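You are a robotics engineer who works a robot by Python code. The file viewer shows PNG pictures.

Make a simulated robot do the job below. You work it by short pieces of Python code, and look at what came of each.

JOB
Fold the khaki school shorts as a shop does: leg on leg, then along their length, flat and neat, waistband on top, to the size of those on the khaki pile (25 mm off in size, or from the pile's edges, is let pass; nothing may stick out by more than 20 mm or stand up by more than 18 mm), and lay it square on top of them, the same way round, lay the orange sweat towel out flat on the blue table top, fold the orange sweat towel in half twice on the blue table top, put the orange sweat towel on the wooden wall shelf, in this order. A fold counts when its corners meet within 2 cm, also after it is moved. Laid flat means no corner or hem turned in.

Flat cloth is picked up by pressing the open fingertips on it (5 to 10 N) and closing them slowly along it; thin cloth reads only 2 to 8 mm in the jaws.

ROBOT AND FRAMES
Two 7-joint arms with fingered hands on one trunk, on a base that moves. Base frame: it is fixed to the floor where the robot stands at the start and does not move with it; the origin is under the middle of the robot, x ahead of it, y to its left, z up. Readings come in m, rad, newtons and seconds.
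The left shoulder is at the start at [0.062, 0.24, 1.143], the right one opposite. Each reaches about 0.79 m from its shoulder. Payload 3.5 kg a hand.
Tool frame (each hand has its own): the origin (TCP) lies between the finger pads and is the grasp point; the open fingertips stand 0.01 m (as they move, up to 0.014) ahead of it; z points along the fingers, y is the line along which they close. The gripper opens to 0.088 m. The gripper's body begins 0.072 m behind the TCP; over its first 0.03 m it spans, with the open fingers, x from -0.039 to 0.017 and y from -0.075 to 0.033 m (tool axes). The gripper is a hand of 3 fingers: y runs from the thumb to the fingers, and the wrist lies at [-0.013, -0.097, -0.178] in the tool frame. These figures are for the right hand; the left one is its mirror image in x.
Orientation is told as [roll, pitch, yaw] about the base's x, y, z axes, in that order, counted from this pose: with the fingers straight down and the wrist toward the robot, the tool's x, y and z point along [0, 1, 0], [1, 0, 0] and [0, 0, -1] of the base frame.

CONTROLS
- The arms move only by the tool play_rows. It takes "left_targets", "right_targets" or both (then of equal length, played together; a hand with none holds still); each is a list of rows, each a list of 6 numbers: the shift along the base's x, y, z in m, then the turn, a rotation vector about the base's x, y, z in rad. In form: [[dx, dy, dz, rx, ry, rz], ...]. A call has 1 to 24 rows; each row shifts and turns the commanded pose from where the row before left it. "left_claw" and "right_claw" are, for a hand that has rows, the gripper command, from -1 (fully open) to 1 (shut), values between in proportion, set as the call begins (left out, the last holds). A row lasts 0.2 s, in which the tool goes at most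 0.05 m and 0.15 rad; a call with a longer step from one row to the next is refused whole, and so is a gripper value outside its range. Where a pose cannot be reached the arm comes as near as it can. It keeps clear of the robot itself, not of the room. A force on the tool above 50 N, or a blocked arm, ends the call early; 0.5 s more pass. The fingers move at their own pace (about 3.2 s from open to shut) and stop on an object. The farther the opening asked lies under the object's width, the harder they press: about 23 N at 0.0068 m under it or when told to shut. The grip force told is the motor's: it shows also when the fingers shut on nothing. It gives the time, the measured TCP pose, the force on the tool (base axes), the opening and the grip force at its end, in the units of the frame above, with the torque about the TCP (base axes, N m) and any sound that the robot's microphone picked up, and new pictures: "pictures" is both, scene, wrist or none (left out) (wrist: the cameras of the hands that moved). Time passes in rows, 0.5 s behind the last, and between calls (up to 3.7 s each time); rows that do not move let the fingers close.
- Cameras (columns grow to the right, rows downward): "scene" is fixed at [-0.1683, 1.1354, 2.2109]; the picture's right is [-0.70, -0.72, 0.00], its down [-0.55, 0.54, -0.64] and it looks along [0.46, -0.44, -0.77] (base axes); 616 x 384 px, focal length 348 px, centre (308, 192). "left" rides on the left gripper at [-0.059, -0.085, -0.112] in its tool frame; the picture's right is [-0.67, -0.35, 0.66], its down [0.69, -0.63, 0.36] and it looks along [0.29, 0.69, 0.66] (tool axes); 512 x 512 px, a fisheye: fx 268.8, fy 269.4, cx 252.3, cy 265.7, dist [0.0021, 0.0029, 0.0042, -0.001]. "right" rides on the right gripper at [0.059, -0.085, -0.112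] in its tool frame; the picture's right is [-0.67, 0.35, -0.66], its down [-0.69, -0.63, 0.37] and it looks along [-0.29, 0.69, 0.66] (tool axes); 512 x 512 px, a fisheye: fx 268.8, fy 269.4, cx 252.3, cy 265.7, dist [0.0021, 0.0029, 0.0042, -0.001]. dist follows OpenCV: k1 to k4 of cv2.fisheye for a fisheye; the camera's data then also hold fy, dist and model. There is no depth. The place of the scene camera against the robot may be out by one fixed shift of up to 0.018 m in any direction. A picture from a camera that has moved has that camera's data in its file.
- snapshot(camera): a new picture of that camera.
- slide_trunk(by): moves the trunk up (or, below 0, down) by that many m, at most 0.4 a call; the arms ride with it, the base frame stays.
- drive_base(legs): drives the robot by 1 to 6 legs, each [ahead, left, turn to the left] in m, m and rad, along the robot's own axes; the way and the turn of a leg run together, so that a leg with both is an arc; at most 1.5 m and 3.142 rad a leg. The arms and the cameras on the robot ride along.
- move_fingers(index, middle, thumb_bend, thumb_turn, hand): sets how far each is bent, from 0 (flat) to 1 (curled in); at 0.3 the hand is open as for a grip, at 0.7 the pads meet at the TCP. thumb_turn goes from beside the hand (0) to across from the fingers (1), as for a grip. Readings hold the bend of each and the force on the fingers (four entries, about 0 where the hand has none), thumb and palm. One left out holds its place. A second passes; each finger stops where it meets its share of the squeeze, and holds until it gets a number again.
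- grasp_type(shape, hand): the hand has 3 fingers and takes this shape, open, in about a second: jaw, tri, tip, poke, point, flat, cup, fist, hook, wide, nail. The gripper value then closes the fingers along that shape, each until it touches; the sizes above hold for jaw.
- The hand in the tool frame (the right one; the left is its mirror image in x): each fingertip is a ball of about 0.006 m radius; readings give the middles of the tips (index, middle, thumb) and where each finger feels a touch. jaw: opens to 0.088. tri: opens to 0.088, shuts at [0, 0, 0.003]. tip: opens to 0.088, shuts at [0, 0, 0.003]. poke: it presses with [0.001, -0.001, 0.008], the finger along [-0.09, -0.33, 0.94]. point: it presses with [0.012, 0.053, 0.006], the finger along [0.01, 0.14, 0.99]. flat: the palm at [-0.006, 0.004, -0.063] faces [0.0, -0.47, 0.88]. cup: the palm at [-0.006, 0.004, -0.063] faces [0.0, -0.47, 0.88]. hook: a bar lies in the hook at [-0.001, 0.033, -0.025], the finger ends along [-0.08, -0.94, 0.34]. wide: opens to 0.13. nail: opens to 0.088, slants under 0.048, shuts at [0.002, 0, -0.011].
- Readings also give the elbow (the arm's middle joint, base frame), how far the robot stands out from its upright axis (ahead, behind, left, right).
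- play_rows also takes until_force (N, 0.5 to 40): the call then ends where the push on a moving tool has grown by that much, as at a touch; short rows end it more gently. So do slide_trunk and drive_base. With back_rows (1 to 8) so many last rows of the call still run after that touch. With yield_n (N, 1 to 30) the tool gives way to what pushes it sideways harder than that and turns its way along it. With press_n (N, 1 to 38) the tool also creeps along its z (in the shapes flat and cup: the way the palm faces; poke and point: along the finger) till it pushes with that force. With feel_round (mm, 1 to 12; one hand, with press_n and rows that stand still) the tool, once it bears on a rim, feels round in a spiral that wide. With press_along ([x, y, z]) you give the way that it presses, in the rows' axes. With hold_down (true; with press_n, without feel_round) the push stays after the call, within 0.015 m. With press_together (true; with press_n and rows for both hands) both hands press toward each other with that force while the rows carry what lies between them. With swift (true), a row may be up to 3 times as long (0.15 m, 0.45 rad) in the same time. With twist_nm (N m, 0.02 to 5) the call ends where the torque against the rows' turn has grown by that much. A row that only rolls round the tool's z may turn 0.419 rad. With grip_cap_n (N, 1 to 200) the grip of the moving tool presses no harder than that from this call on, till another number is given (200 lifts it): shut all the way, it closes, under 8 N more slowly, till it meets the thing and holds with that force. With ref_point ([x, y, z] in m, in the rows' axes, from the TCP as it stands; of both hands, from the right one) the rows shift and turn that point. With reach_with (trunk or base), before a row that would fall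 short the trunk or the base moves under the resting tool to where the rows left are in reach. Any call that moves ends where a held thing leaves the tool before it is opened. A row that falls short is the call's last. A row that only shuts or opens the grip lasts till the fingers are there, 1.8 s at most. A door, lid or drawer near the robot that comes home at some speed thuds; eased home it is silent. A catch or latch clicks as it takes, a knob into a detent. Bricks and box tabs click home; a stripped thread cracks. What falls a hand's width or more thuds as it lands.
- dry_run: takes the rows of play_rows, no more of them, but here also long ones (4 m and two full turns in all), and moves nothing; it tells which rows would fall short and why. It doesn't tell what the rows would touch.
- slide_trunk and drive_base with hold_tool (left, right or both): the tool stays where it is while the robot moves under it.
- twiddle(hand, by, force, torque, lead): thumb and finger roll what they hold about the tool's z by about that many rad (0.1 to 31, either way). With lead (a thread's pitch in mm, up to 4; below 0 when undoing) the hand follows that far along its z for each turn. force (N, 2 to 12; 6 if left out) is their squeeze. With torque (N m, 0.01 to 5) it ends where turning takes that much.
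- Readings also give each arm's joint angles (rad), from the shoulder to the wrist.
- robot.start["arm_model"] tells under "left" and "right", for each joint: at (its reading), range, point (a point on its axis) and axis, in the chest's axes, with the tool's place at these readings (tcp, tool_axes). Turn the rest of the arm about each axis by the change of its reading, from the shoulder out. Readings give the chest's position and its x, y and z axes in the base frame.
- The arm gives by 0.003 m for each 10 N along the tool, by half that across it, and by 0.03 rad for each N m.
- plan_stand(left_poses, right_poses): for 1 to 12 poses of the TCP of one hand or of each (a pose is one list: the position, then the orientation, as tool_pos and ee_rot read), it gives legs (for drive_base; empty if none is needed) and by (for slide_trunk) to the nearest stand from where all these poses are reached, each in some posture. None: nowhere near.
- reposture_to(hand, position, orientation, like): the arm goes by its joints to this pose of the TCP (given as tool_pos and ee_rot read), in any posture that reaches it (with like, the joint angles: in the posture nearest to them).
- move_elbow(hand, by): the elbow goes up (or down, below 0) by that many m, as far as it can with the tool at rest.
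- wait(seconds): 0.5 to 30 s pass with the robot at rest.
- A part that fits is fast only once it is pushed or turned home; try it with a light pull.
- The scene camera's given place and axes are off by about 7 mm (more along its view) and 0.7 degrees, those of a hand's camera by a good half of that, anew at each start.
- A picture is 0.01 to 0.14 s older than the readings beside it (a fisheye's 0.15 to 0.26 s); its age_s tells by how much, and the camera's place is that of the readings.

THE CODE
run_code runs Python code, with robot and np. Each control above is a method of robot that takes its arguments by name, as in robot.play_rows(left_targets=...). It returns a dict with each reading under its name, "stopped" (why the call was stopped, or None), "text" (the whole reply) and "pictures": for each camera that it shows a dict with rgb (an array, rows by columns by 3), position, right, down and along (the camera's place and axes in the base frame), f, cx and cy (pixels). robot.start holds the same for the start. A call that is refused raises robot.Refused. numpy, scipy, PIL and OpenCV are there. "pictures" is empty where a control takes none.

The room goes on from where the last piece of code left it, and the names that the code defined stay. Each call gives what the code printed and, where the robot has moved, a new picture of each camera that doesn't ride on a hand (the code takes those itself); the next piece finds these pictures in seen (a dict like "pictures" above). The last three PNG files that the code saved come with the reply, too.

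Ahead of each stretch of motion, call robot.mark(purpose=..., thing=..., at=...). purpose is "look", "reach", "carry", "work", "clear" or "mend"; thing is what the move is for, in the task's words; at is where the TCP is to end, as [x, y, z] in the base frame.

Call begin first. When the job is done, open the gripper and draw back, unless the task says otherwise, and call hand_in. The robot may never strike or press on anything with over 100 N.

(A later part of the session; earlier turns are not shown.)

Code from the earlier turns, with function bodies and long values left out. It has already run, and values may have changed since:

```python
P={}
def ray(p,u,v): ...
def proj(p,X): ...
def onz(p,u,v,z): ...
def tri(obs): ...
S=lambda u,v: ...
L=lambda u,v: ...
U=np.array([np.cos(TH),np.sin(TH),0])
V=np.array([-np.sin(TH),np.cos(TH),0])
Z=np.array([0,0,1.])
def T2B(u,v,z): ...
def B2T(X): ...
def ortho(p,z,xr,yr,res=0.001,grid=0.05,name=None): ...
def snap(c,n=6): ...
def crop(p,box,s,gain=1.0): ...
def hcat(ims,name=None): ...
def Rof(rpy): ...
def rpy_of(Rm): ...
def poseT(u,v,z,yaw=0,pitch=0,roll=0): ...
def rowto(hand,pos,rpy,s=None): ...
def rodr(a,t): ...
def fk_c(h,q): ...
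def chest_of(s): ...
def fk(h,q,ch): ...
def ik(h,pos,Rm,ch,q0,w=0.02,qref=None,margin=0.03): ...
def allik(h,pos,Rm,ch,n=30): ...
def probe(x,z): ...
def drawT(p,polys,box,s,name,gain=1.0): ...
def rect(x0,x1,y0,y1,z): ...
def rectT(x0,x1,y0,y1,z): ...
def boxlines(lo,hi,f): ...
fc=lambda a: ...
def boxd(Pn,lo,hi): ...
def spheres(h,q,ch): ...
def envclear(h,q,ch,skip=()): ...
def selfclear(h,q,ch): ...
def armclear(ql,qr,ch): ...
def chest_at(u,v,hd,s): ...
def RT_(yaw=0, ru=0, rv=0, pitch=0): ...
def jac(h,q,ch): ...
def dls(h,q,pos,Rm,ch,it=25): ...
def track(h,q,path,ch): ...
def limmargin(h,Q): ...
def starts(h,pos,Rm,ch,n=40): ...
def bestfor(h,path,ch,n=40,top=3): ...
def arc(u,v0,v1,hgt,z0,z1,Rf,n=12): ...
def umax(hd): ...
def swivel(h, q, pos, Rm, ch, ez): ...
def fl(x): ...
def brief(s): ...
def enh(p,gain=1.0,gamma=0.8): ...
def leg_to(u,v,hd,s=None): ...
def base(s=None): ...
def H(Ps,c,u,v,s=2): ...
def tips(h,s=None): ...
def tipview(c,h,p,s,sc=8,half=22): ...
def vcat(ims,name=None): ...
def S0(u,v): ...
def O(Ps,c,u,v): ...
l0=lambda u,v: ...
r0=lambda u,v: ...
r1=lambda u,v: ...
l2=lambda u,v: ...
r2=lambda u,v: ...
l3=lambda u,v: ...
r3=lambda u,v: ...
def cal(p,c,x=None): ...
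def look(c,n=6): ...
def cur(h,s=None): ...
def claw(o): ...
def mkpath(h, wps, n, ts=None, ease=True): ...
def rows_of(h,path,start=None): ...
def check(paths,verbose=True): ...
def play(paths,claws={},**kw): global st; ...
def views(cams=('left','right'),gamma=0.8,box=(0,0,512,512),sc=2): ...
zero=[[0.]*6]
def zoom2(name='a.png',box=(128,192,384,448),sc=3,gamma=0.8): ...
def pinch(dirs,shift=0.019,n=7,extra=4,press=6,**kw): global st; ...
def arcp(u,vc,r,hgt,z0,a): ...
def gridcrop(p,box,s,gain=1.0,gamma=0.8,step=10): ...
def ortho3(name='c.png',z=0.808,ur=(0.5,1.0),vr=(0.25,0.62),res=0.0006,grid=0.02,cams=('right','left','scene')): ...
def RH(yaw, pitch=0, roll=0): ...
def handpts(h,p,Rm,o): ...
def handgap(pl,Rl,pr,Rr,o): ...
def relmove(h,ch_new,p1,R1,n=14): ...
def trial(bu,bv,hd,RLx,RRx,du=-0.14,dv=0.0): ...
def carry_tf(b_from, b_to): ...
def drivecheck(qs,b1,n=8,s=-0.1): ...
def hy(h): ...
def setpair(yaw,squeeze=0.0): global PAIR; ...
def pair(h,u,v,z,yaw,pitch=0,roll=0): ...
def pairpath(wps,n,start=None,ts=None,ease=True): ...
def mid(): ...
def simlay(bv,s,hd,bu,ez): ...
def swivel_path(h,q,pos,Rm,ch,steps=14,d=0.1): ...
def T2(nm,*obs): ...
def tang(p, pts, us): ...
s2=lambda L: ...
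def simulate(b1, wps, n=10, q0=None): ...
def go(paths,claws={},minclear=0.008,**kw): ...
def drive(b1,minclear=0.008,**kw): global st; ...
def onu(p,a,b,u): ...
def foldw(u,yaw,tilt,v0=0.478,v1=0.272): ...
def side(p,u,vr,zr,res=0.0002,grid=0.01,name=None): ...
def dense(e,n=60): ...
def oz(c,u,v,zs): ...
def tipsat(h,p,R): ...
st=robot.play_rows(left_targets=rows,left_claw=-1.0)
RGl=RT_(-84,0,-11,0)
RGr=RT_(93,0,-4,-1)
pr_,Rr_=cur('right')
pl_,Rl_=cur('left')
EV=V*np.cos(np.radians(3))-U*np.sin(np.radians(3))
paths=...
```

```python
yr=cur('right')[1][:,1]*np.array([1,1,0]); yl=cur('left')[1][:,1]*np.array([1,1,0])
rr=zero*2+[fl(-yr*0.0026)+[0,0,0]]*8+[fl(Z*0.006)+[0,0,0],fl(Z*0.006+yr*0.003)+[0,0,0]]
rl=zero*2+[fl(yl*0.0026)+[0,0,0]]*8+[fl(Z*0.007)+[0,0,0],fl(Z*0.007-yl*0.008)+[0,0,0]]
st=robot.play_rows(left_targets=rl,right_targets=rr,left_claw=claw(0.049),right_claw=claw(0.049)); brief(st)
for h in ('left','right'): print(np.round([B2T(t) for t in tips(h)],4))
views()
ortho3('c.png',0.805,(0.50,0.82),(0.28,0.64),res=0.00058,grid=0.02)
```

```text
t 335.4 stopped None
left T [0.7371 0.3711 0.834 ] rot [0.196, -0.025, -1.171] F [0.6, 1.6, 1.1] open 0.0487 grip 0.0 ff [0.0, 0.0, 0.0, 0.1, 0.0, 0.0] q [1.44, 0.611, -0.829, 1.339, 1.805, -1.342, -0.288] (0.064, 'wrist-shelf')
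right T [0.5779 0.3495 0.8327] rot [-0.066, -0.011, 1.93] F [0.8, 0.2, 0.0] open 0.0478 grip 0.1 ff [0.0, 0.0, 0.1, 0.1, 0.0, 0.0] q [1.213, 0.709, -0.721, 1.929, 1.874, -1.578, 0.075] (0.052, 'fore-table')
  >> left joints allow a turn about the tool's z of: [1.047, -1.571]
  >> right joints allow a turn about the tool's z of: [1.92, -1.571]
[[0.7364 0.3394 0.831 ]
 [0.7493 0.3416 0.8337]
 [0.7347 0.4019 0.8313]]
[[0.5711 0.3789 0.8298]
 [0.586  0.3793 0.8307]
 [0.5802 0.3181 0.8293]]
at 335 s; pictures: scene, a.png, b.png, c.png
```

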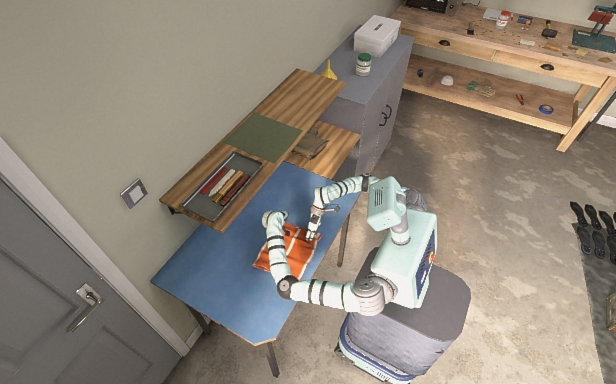

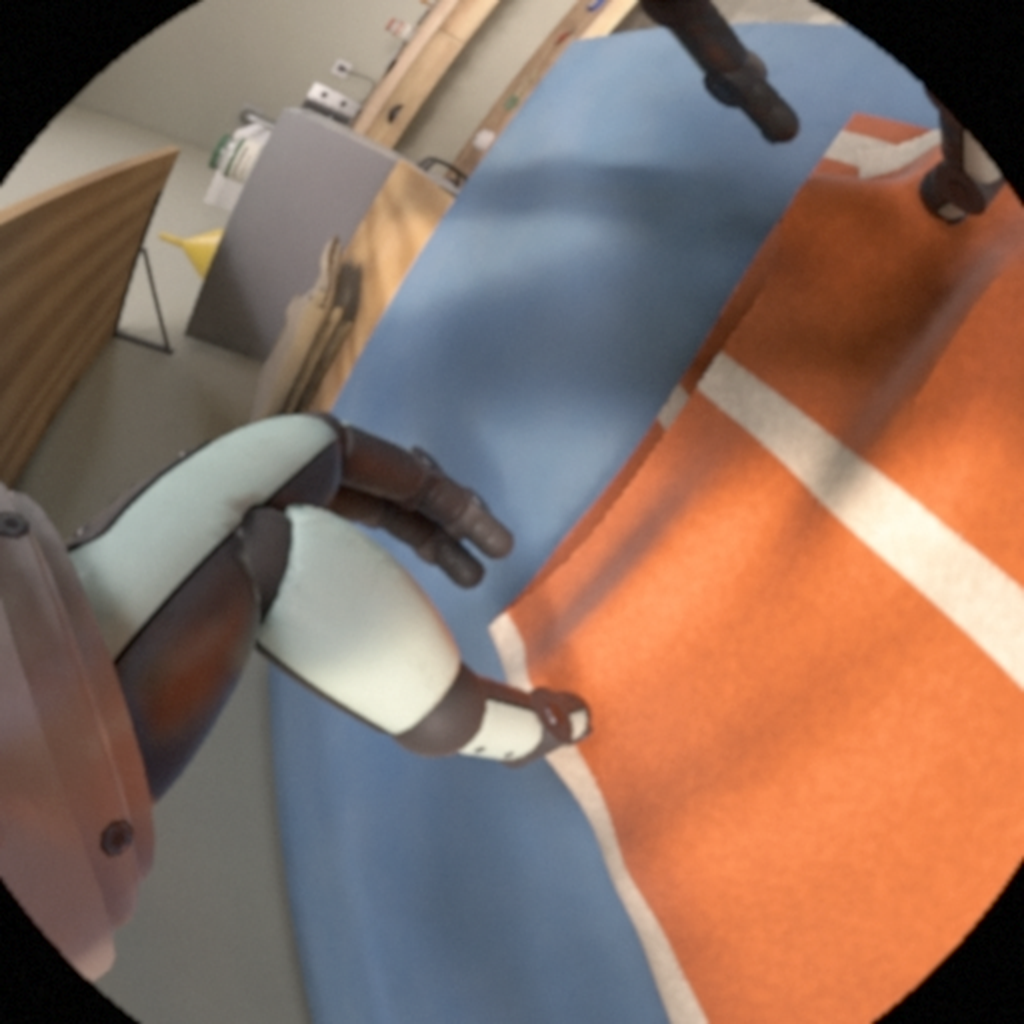

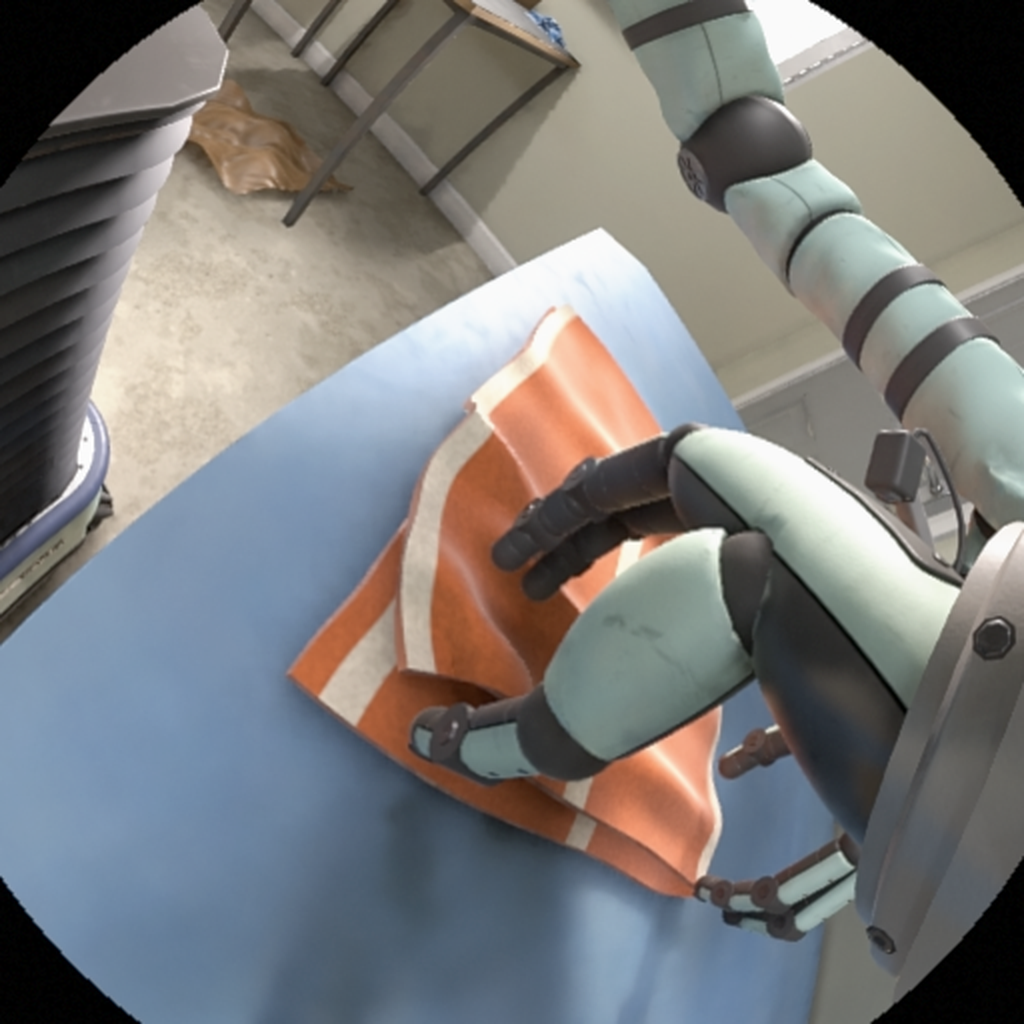

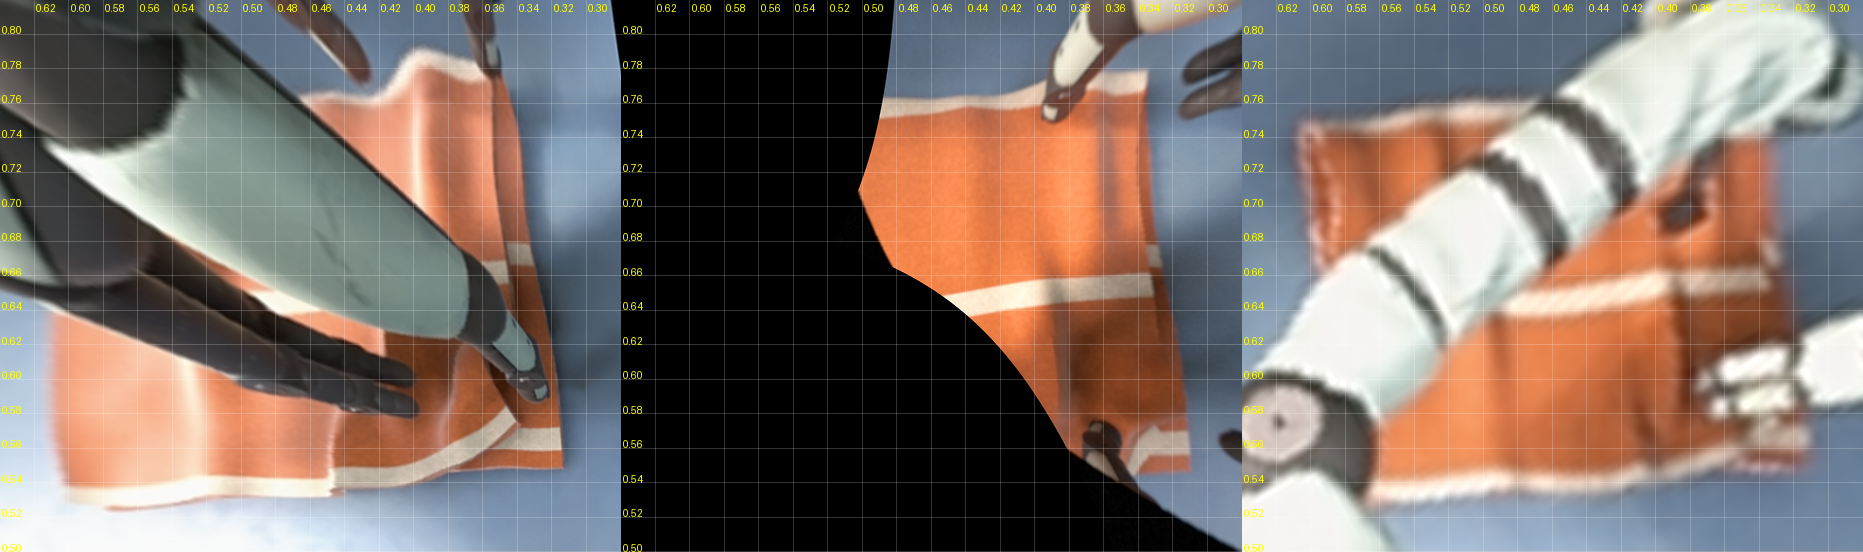

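```python
X=T2('top corner',H(P,'left',860,177),H(P,'right',401,668))
X=T2('lower corner',H(P,'left',853,115),H(P,'right',290,676))
X=T2('far right corner',H(P,'left',488,628),H(P,'right',699,882))
X=T2('top mid stripe',H(P,'left',697,388),H(P,'right',583,809))
hcat([gridcrop(P['right'],(135,185,300,400),5),gridcrop(P['left'],(380,40,512,170),7)],'a.png')
side(enh(P['right']),0.548,(0.29,0.60),(0.79,0.86),res=0.0002,name='b.png')
```

```text
top corner [0.574 0.336 0.809] [0.0021 0.0021]
lower corner [0.55  0.313 0.807] [0.0004 0.0004]
far right corner [0.762 0.351 0.817] [0.0035 0.0035]
top mid stripe [0.661 0.342 0.813] [0.0005 0.0005]
at 335 s; pictures: a.png, b.png
```

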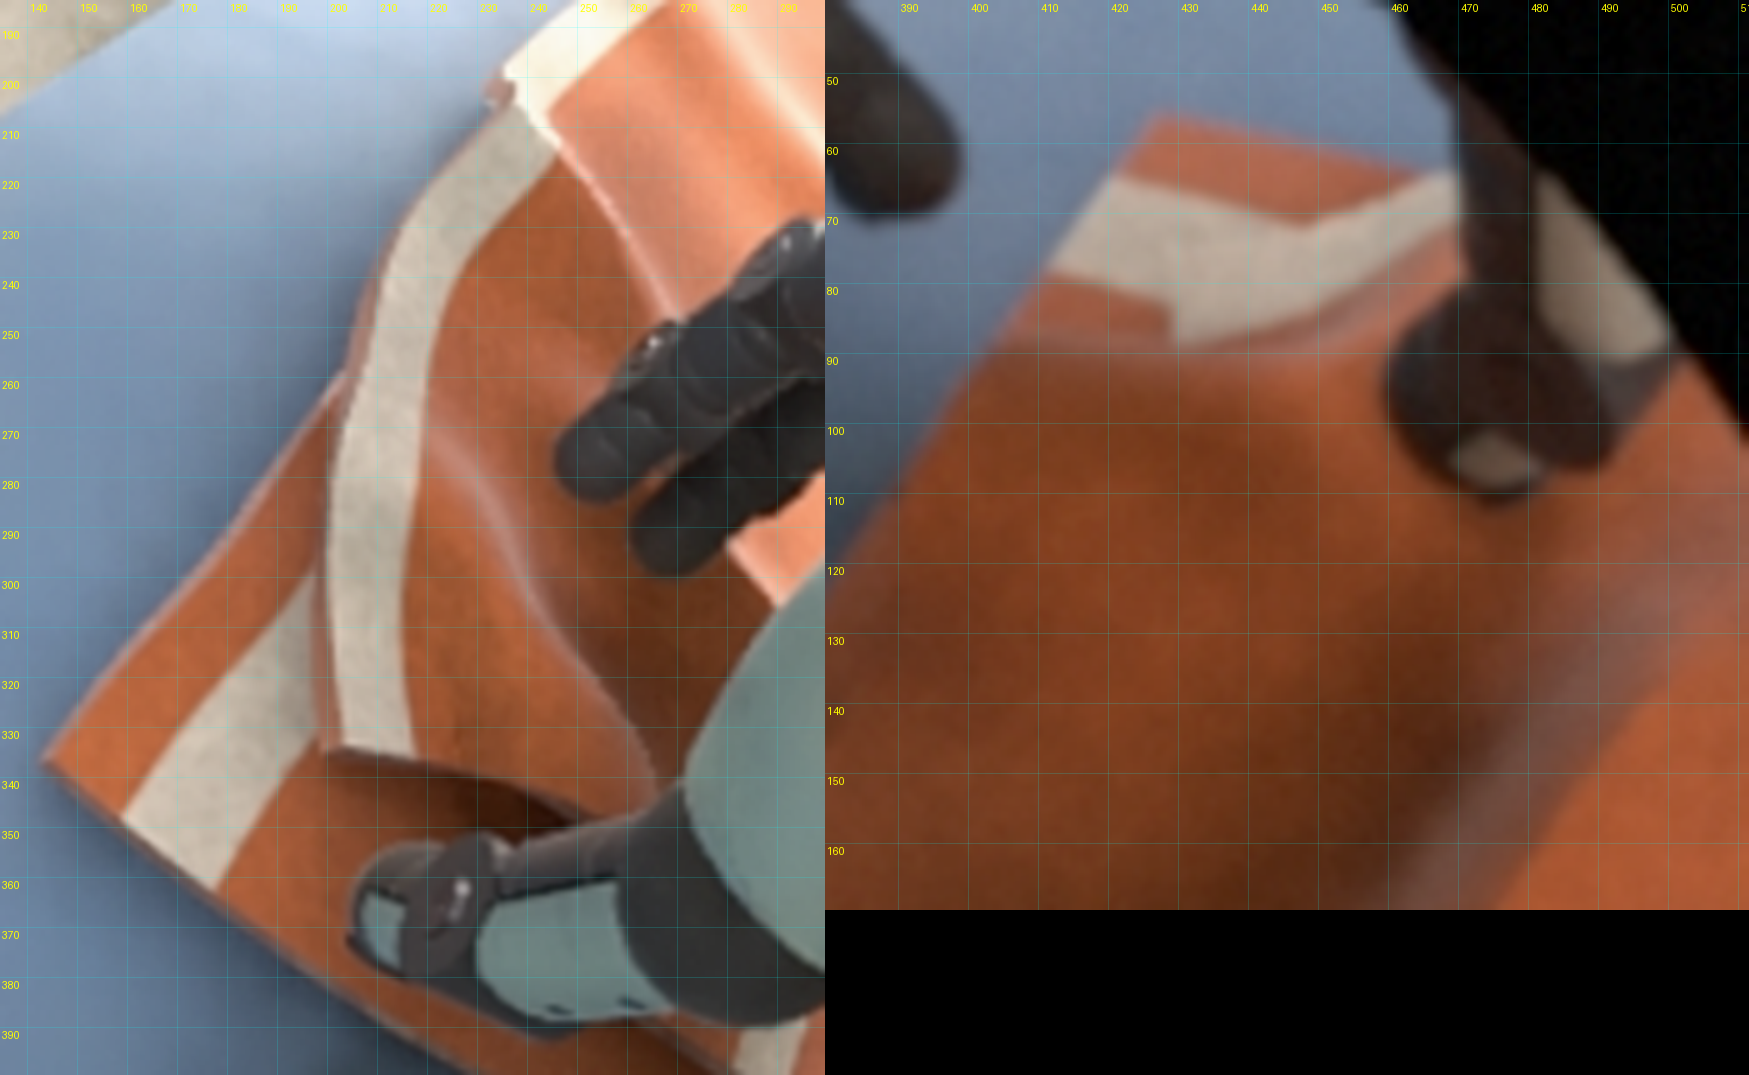

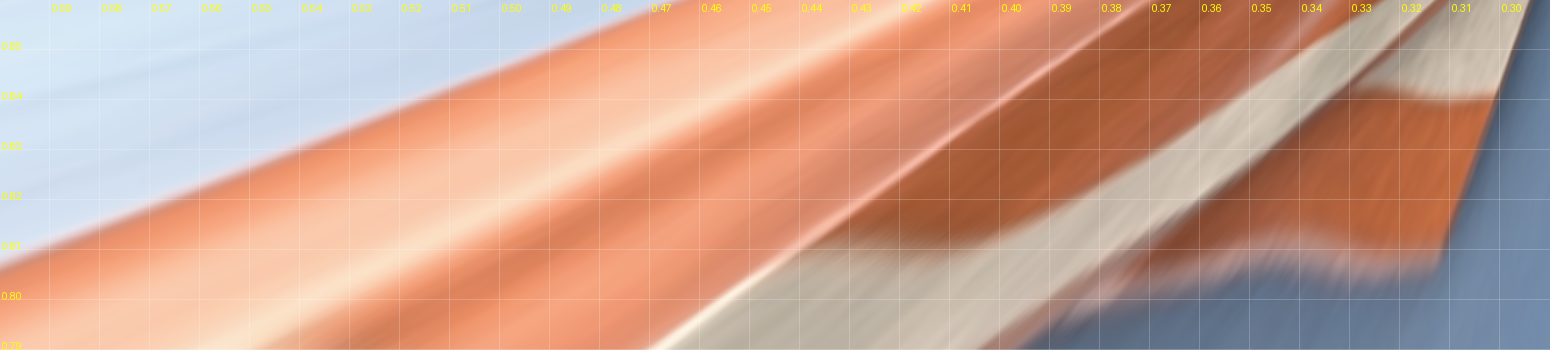

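```python
RGr2=RT_(90,2,-4,-1)
path=mkpath('right',[(T2B(0.590,0.3455,0.831),RGr2),(T2B(0.591,0.3440,0.8180),RGr2)],5)
robot.mark(purpose='mend',thing='orange sweat towel (draw the upper corner back onto the lower)',at=fl(path[-1][0]))
ok=go({'right':path},claws={'right':0.040})
print(np.round([B2T(t) for t in tips('right')],4))
views()
hcat([gridcrop(P['right'],(135,225,300,420),5),gridcrop(P['left'],(370,30,512,170),7)],'c.png')
```

```text
right ikerr 0.0002 (0.034, 'fore-table') (0.187, 'upper-trunk') lim 0.60 maxstep 0.007 0.026 qend [ 1.15  0.7  -0.69  1.89  1.81 -1.52  0.02] elbow [0.46  0.001 0.896]
arms (0.065, 'Lcam-Rfing')
dry: ['every row is in reach']
t 336.8 stopped None
left T [0.737  0.3709 0.834 ] rot [0.196, -0.025, -1.169] F [0.6, 1.6, 0.9] open 0.0487 grip 0.2 ff [0.1, 0.1, 0.0, 0.0, 0.0, 0.0] q [1.44, 0.611, -0.829, 1.339, 1.805, -1.342, -0.288] (0.064, 'wrist-shelf')
right T [0.5913 0.3434 0.8177] rot [-0.075, -0.054, 1.876] F [-0.2, 0.3, 0.2] open 0.0403 grip 0.1 ff [0.0, 0.0, 0.0, 0.0, 0.1, 0.0] q [1.147, 0.709, -0.691, 1.909, 1.81, -1.517, 0.024] (0.035, 'fore-table')
  >> right joints allow a turn about the tool's z of: [1.92, -1.92]
[[0.5864 0.3692 0.8165]
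 [0.6005 0.3694 0.8166]
 [0.5912 0.3178 0.8141]]
at 337 s; pictures: scene, a.png, b.png, c.png
```

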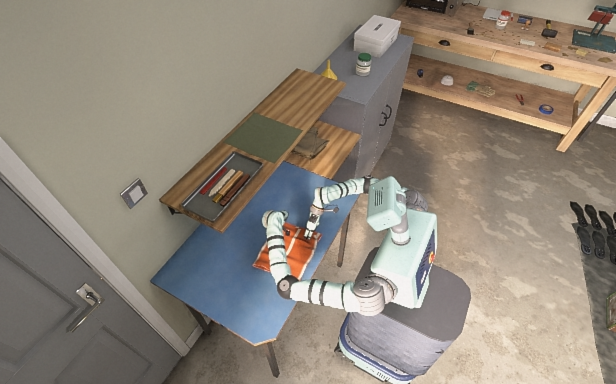

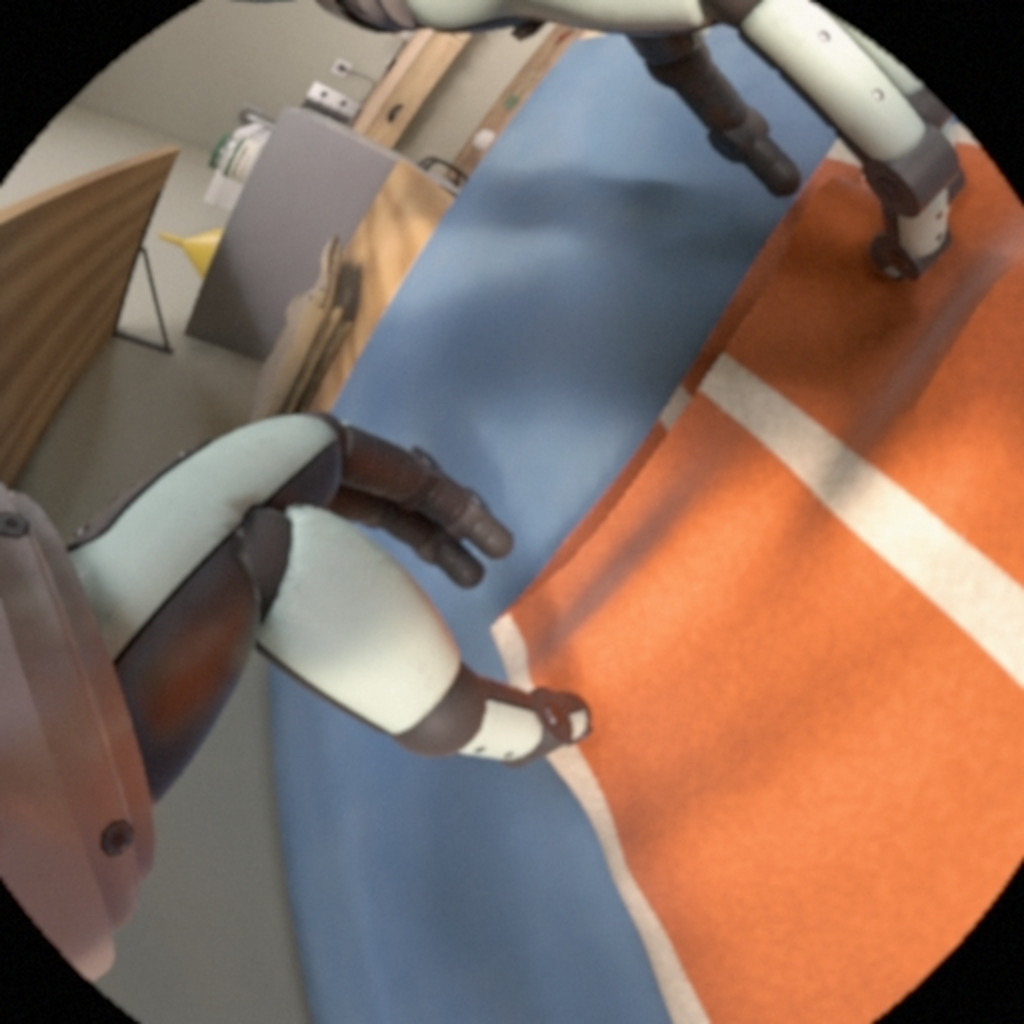

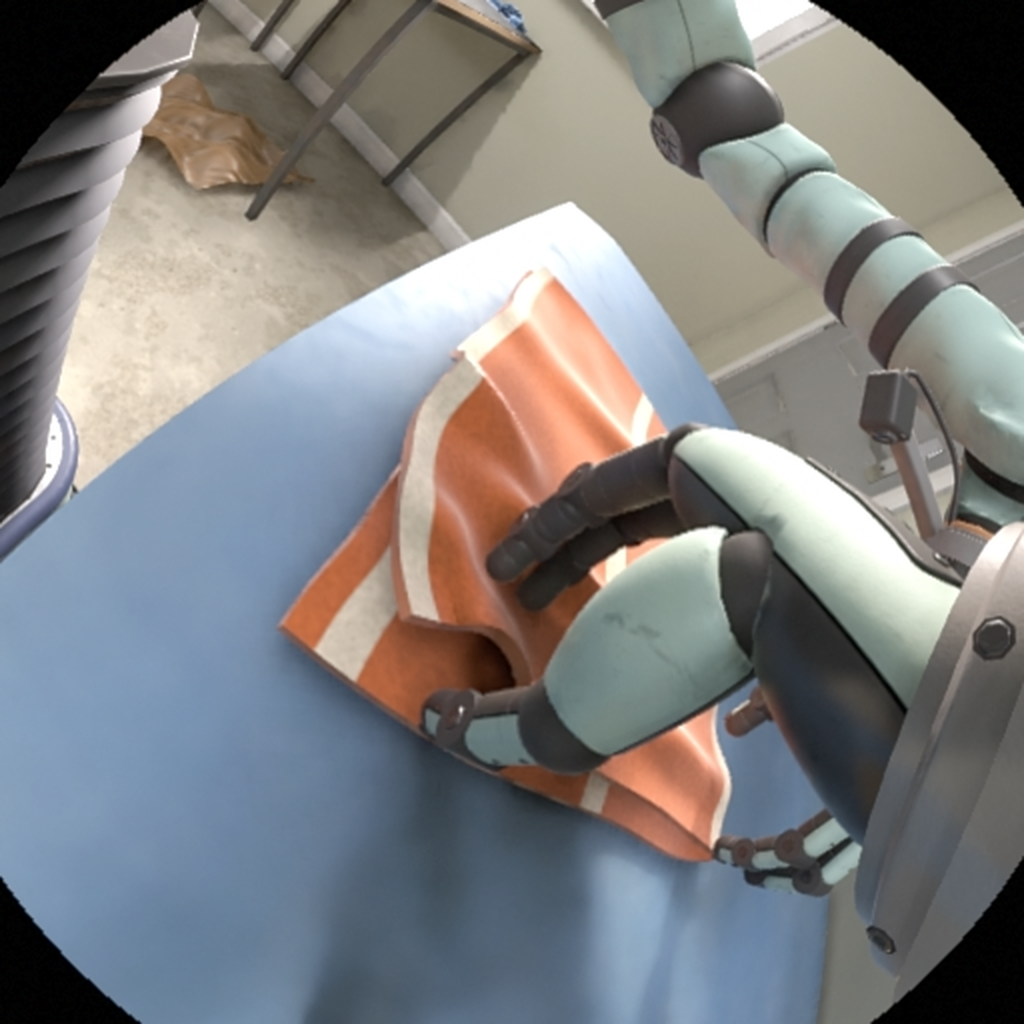

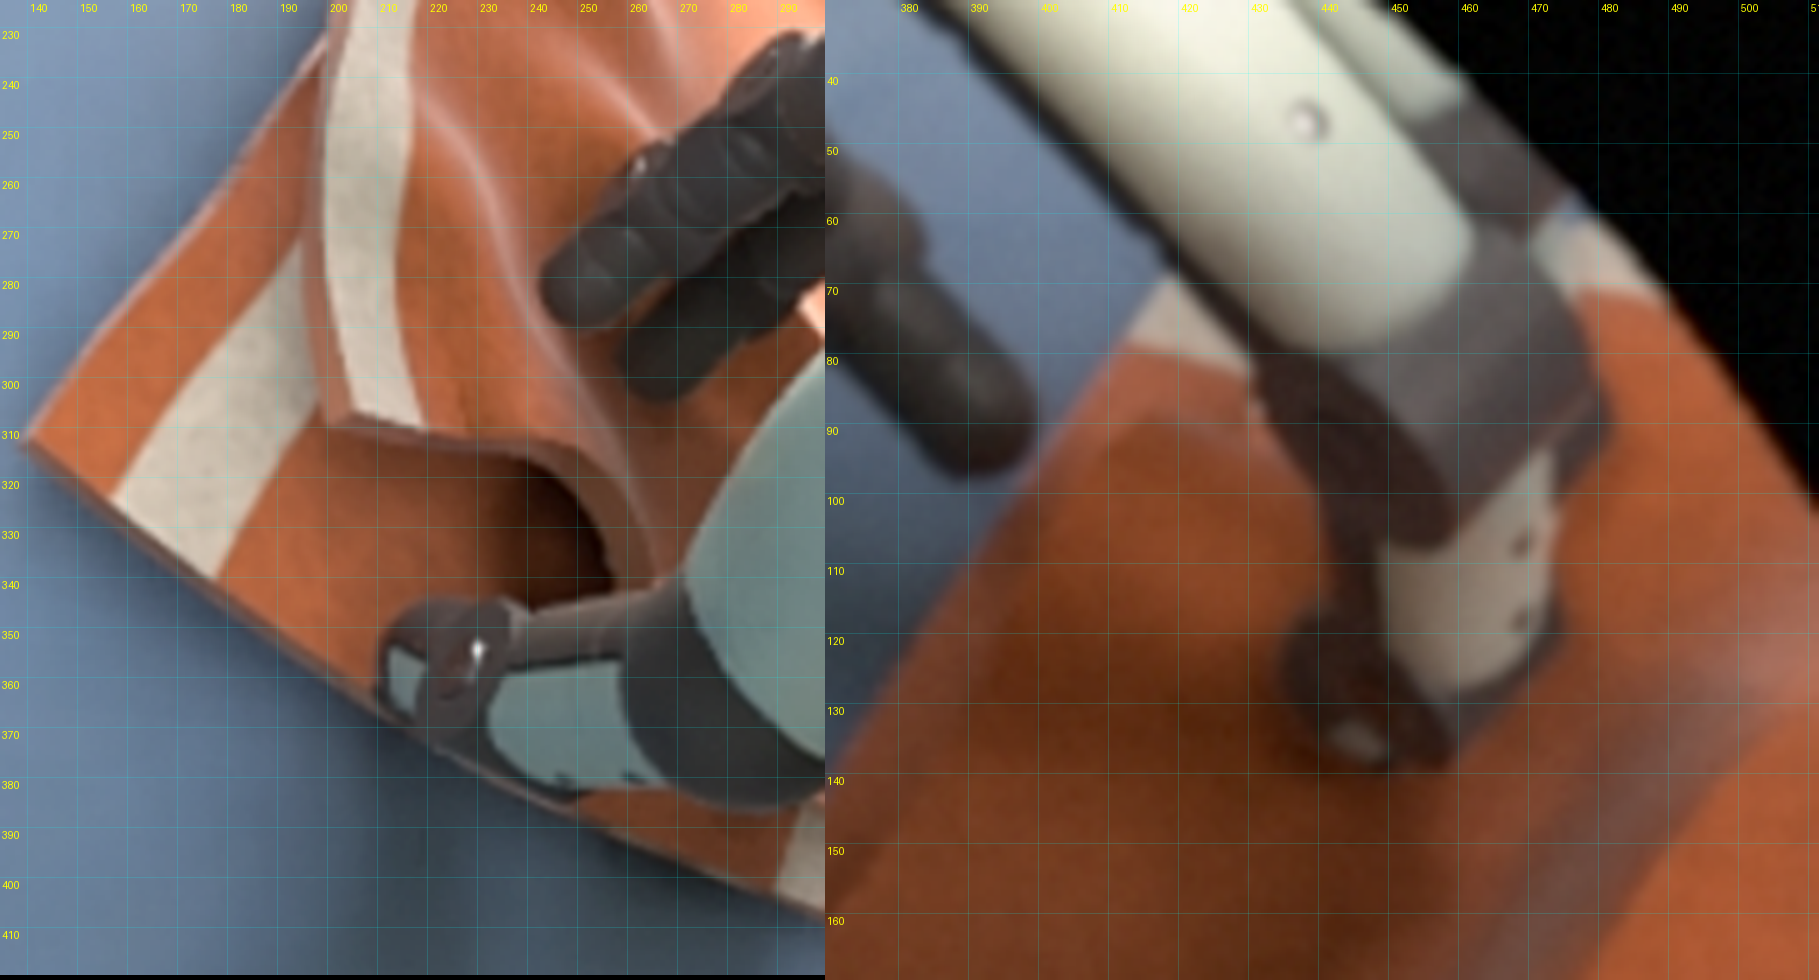

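```python
yr=cur('right')[1][:,1]*np.array([1,1,0])
st=robot.play_rows(right_targets=[fl(yr*0.016/7+Z*0.0001)+[0,0,0]]*7+zero*2,right_claw=1.0,grip_cap_n=9); brief(st)
P['right']=look('right',4); Pe=P['right']
if st['stopped'] is None:
    pr_,Rr_=cur('right')
    ok=go({'right':mkpath('right',[(pr_+Z*0.010-V*0.008-U*0.007,Rr_),(pr_+Z*0.006-V*0.024-U*0.018,Rr_)],6)})
    print(np.round([B2T(t) for t in tips('right')],4))
    views()
    hcat([gridcrop(Pe,(135,225,300,420),4),gridcrop(P['right'],(135,225,300,420),4),ortho(enh(look('scene',6)),0.806,(0.50,0.82),(0.28,0.62),res=0.00058,grid=0.02)],'c.png')
```

```text
t 339.0 stopped None
left T [0.737  0.371  0.8341] rot [0.197, -0.024, -1.169] F [0.5, 1.6, 0.9] open 0.0487 grip 0.1 ff [0.0, 0.0, 0.0, 0.0, 0.1, 0.1] q [1.44, 0.611, -0.829, 1.337, 1.805, -1.342, -0.288] (0.063, 'wrist-shelf')
right T [0.591  0.3596 0.8184] rot [-0.075, -0.052, 1.876] F [-0.6, 0.0, 0.3] open 0.0 grip 9.7 ff [0.0, 0.0, 0.0, 0.0, 0.0, 0.1] q [1.173, 0.67, -0.716, 1.888, 1.782, -1.511, 0.051] (0.035, 'fore-table')
  >> left_mean force: [0.46, 1.6, 0.89]
  >> right_mean force: [-0.64, -0.04, 0.04]
  >> right joints allow a turn about the tool's z of: [1.745, -1.745]
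right ikerr 0.0001 (0.037, 'fore-table') (0.184, 'upper-trunk') lim 0.53 maxstep 0.007 0.000 qend [ 1.13  0.75 -0.69  1.99  1.81 -1.52  0.07] elbow [ 0.455 -0.014  0.9  ]
arms (0.062, 'Lcam-Rfing')
dry: ['every row is in reach']
t 341.0 stopped None
left T [0.737  0.3709 0.8341] rot [0.196, -0.024, -1.169] F [0.5, 1.5, 0.9] open 0.0487 grip 0.1 ff [0.1, 0.0, 0.1, 0.1, 0.0, 0.1] q [1.44, 0.611, -0.829, 1.339, 1.805, -1.342, -0.288] (0.064, 'wrist-shelf')
right T [0.5731 0.3355 0.8246] rot [-0.075, -0.054, 1.876] F [0.4, 1.4, 0.5] open 0.0 grip 8.8 ff [0.0, 0.0, 0.1, 0.1, 0.0, 0.0] q [1.133, 0.757, -0.688, 1.998, 1.817, -1.51, 0.075] (0.041, 'fore-table')
  >> right joints allow a turn about the tool's z of: [1.745, -4.189]
[[0.5707 0.3398 0.8207]
 [0.5828 0.3357 0.8222]
 [0.5749 0.3268 0.8204]]
at 341 s; pictures: scene, a.png, b.png, c.png
```

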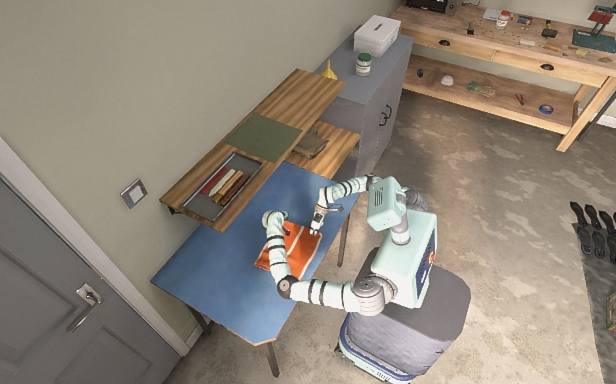

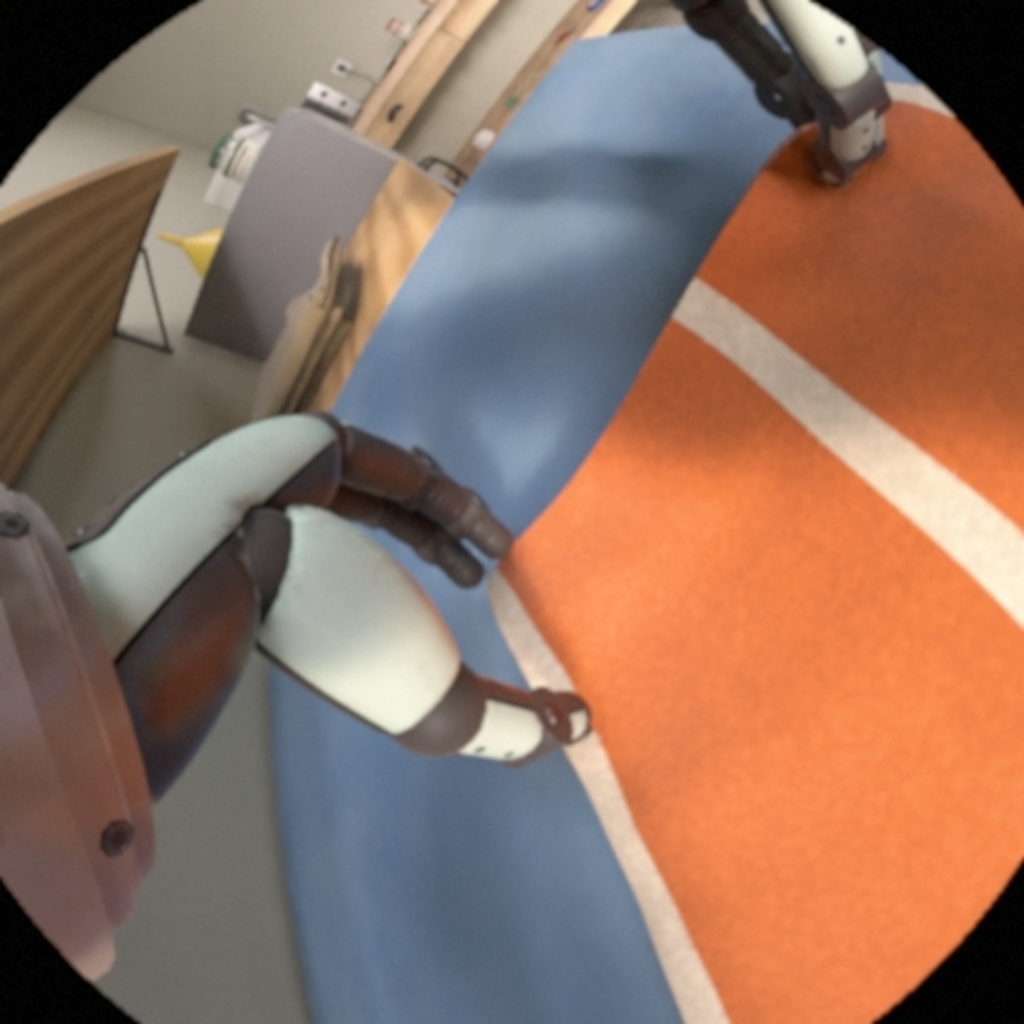

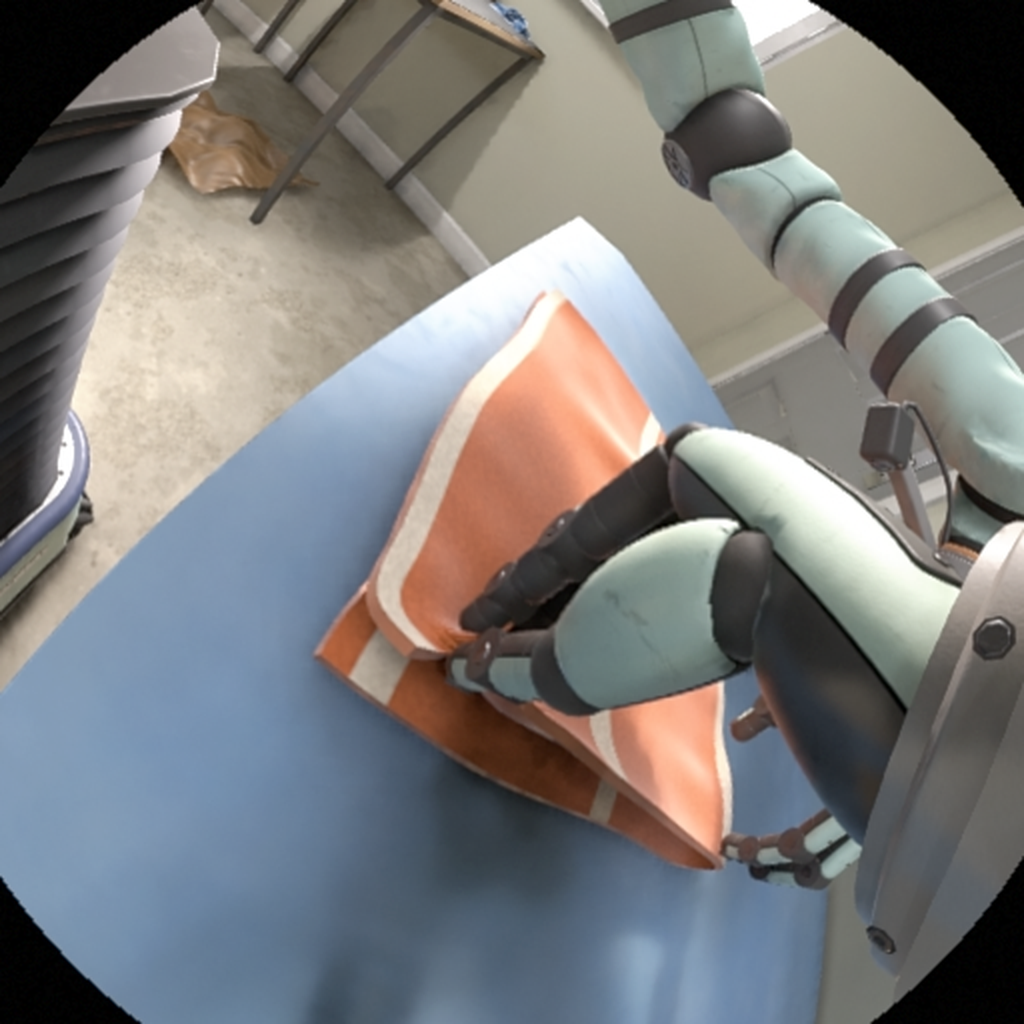

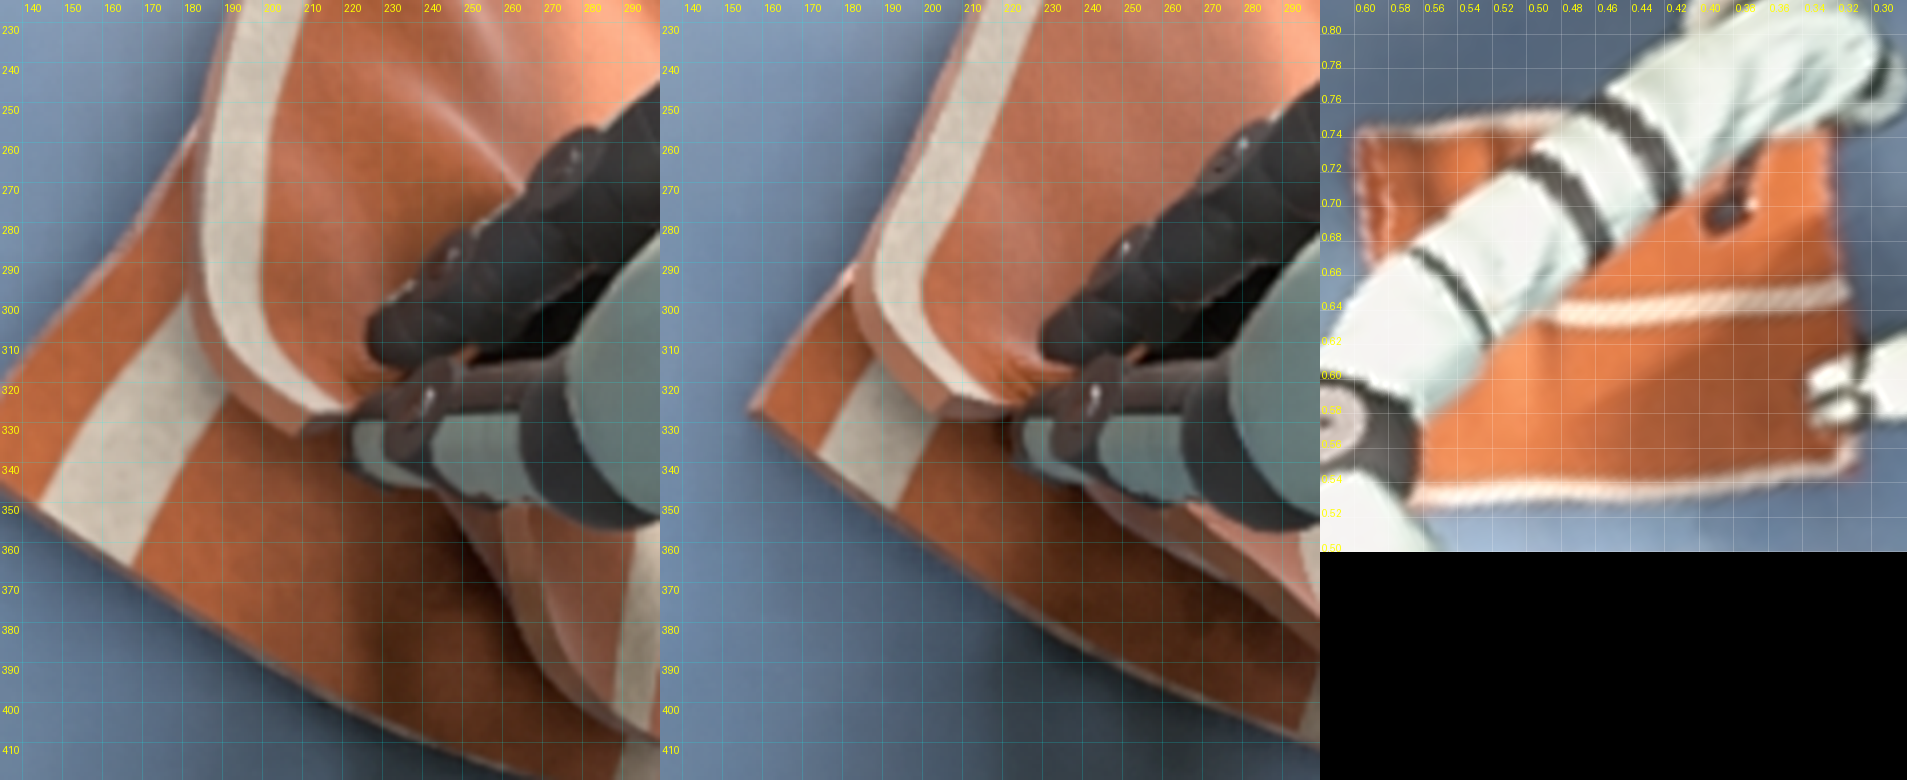

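```python
oz('right',158,327,(0.804,)); oz('right',207,326,(0.82,0.824,0.828))
yr=cur('right')[1][:,1]*np.array([1,1,0])
rr=[fl(-Z*0.003)+[0,0,0]]*2+[fl(-yr*0.0026)+[0,0,0]]*7+[fl(Z*0.004)+[0,0,0],fl(Z*0.006+yr*0.005)+[0,0,0],fl(Z*0.004+yr*0.010)+[0,0,0]]
st=robot.play_rows(right_targets=rr,right_claw=claw(0.049)); brief(st)
for h in ('left','right'): print(np.round([B2T(t) for t in tips(h)],4))
views()
ortho3('c.png',0.806,(0.50,0.82),(0.27,0.63),res=0.00058,grid=0.02)
```

```text
right (158, 327) [(np.float64(0.5434), np.float64(0.3077), np.float64(0.804))]
right (207, 326) [(np.float64(0.5591), np.float64(0.3182), np.float64(0.82)), (np.float64(0.5572), np.float64(0.3156), np.float64(0.824)), (np.float64(0.5552), np.float64(0.313), np.float64(0.828))]
t 343.9 stopped None
left T [0.737  0.3709 0.834 ] rot [0.196, -0.024, -1.171] F [0.3, 1.6, 1.1] open 0.0487 grip 0.1 ff [0.1, 0.0, 0.0, 0.1, 0.1, 0.0] q [1.44, 0.611, -0.829, 1.337, 1.803, -1.342, -0.29] (0.063, 'wrist-shelf')
right T [0.5729 0.3329 0.8329] rot [-0.075, -0.052, 1.876] F [-0.1, -0.1, -0.2] open 0.0484 grip 0.0 ff [0.0, 0.0, 0.0, 0.0, 0.1, 0.1] q [1.141, 0.764, -0.674, 2.004, 1.841, -1.531, 0.089] (0.045, 'fore-table')
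  >> right joints allow a turn about the tool's z of: [1.745, -1.745]
[[0.7363 0.3392 0.831 ]
 [0.7492 0.3414 0.8337]
 [0.7346 0.4017 0.8313]]
[[0.5679 0.3636 0.8317]
 [0.5815 0.3629 0.8323]
 [0.5734 0.3012 0.829 ]]
at 344 s; pictures: scene, a.png, b.png, c.png
```

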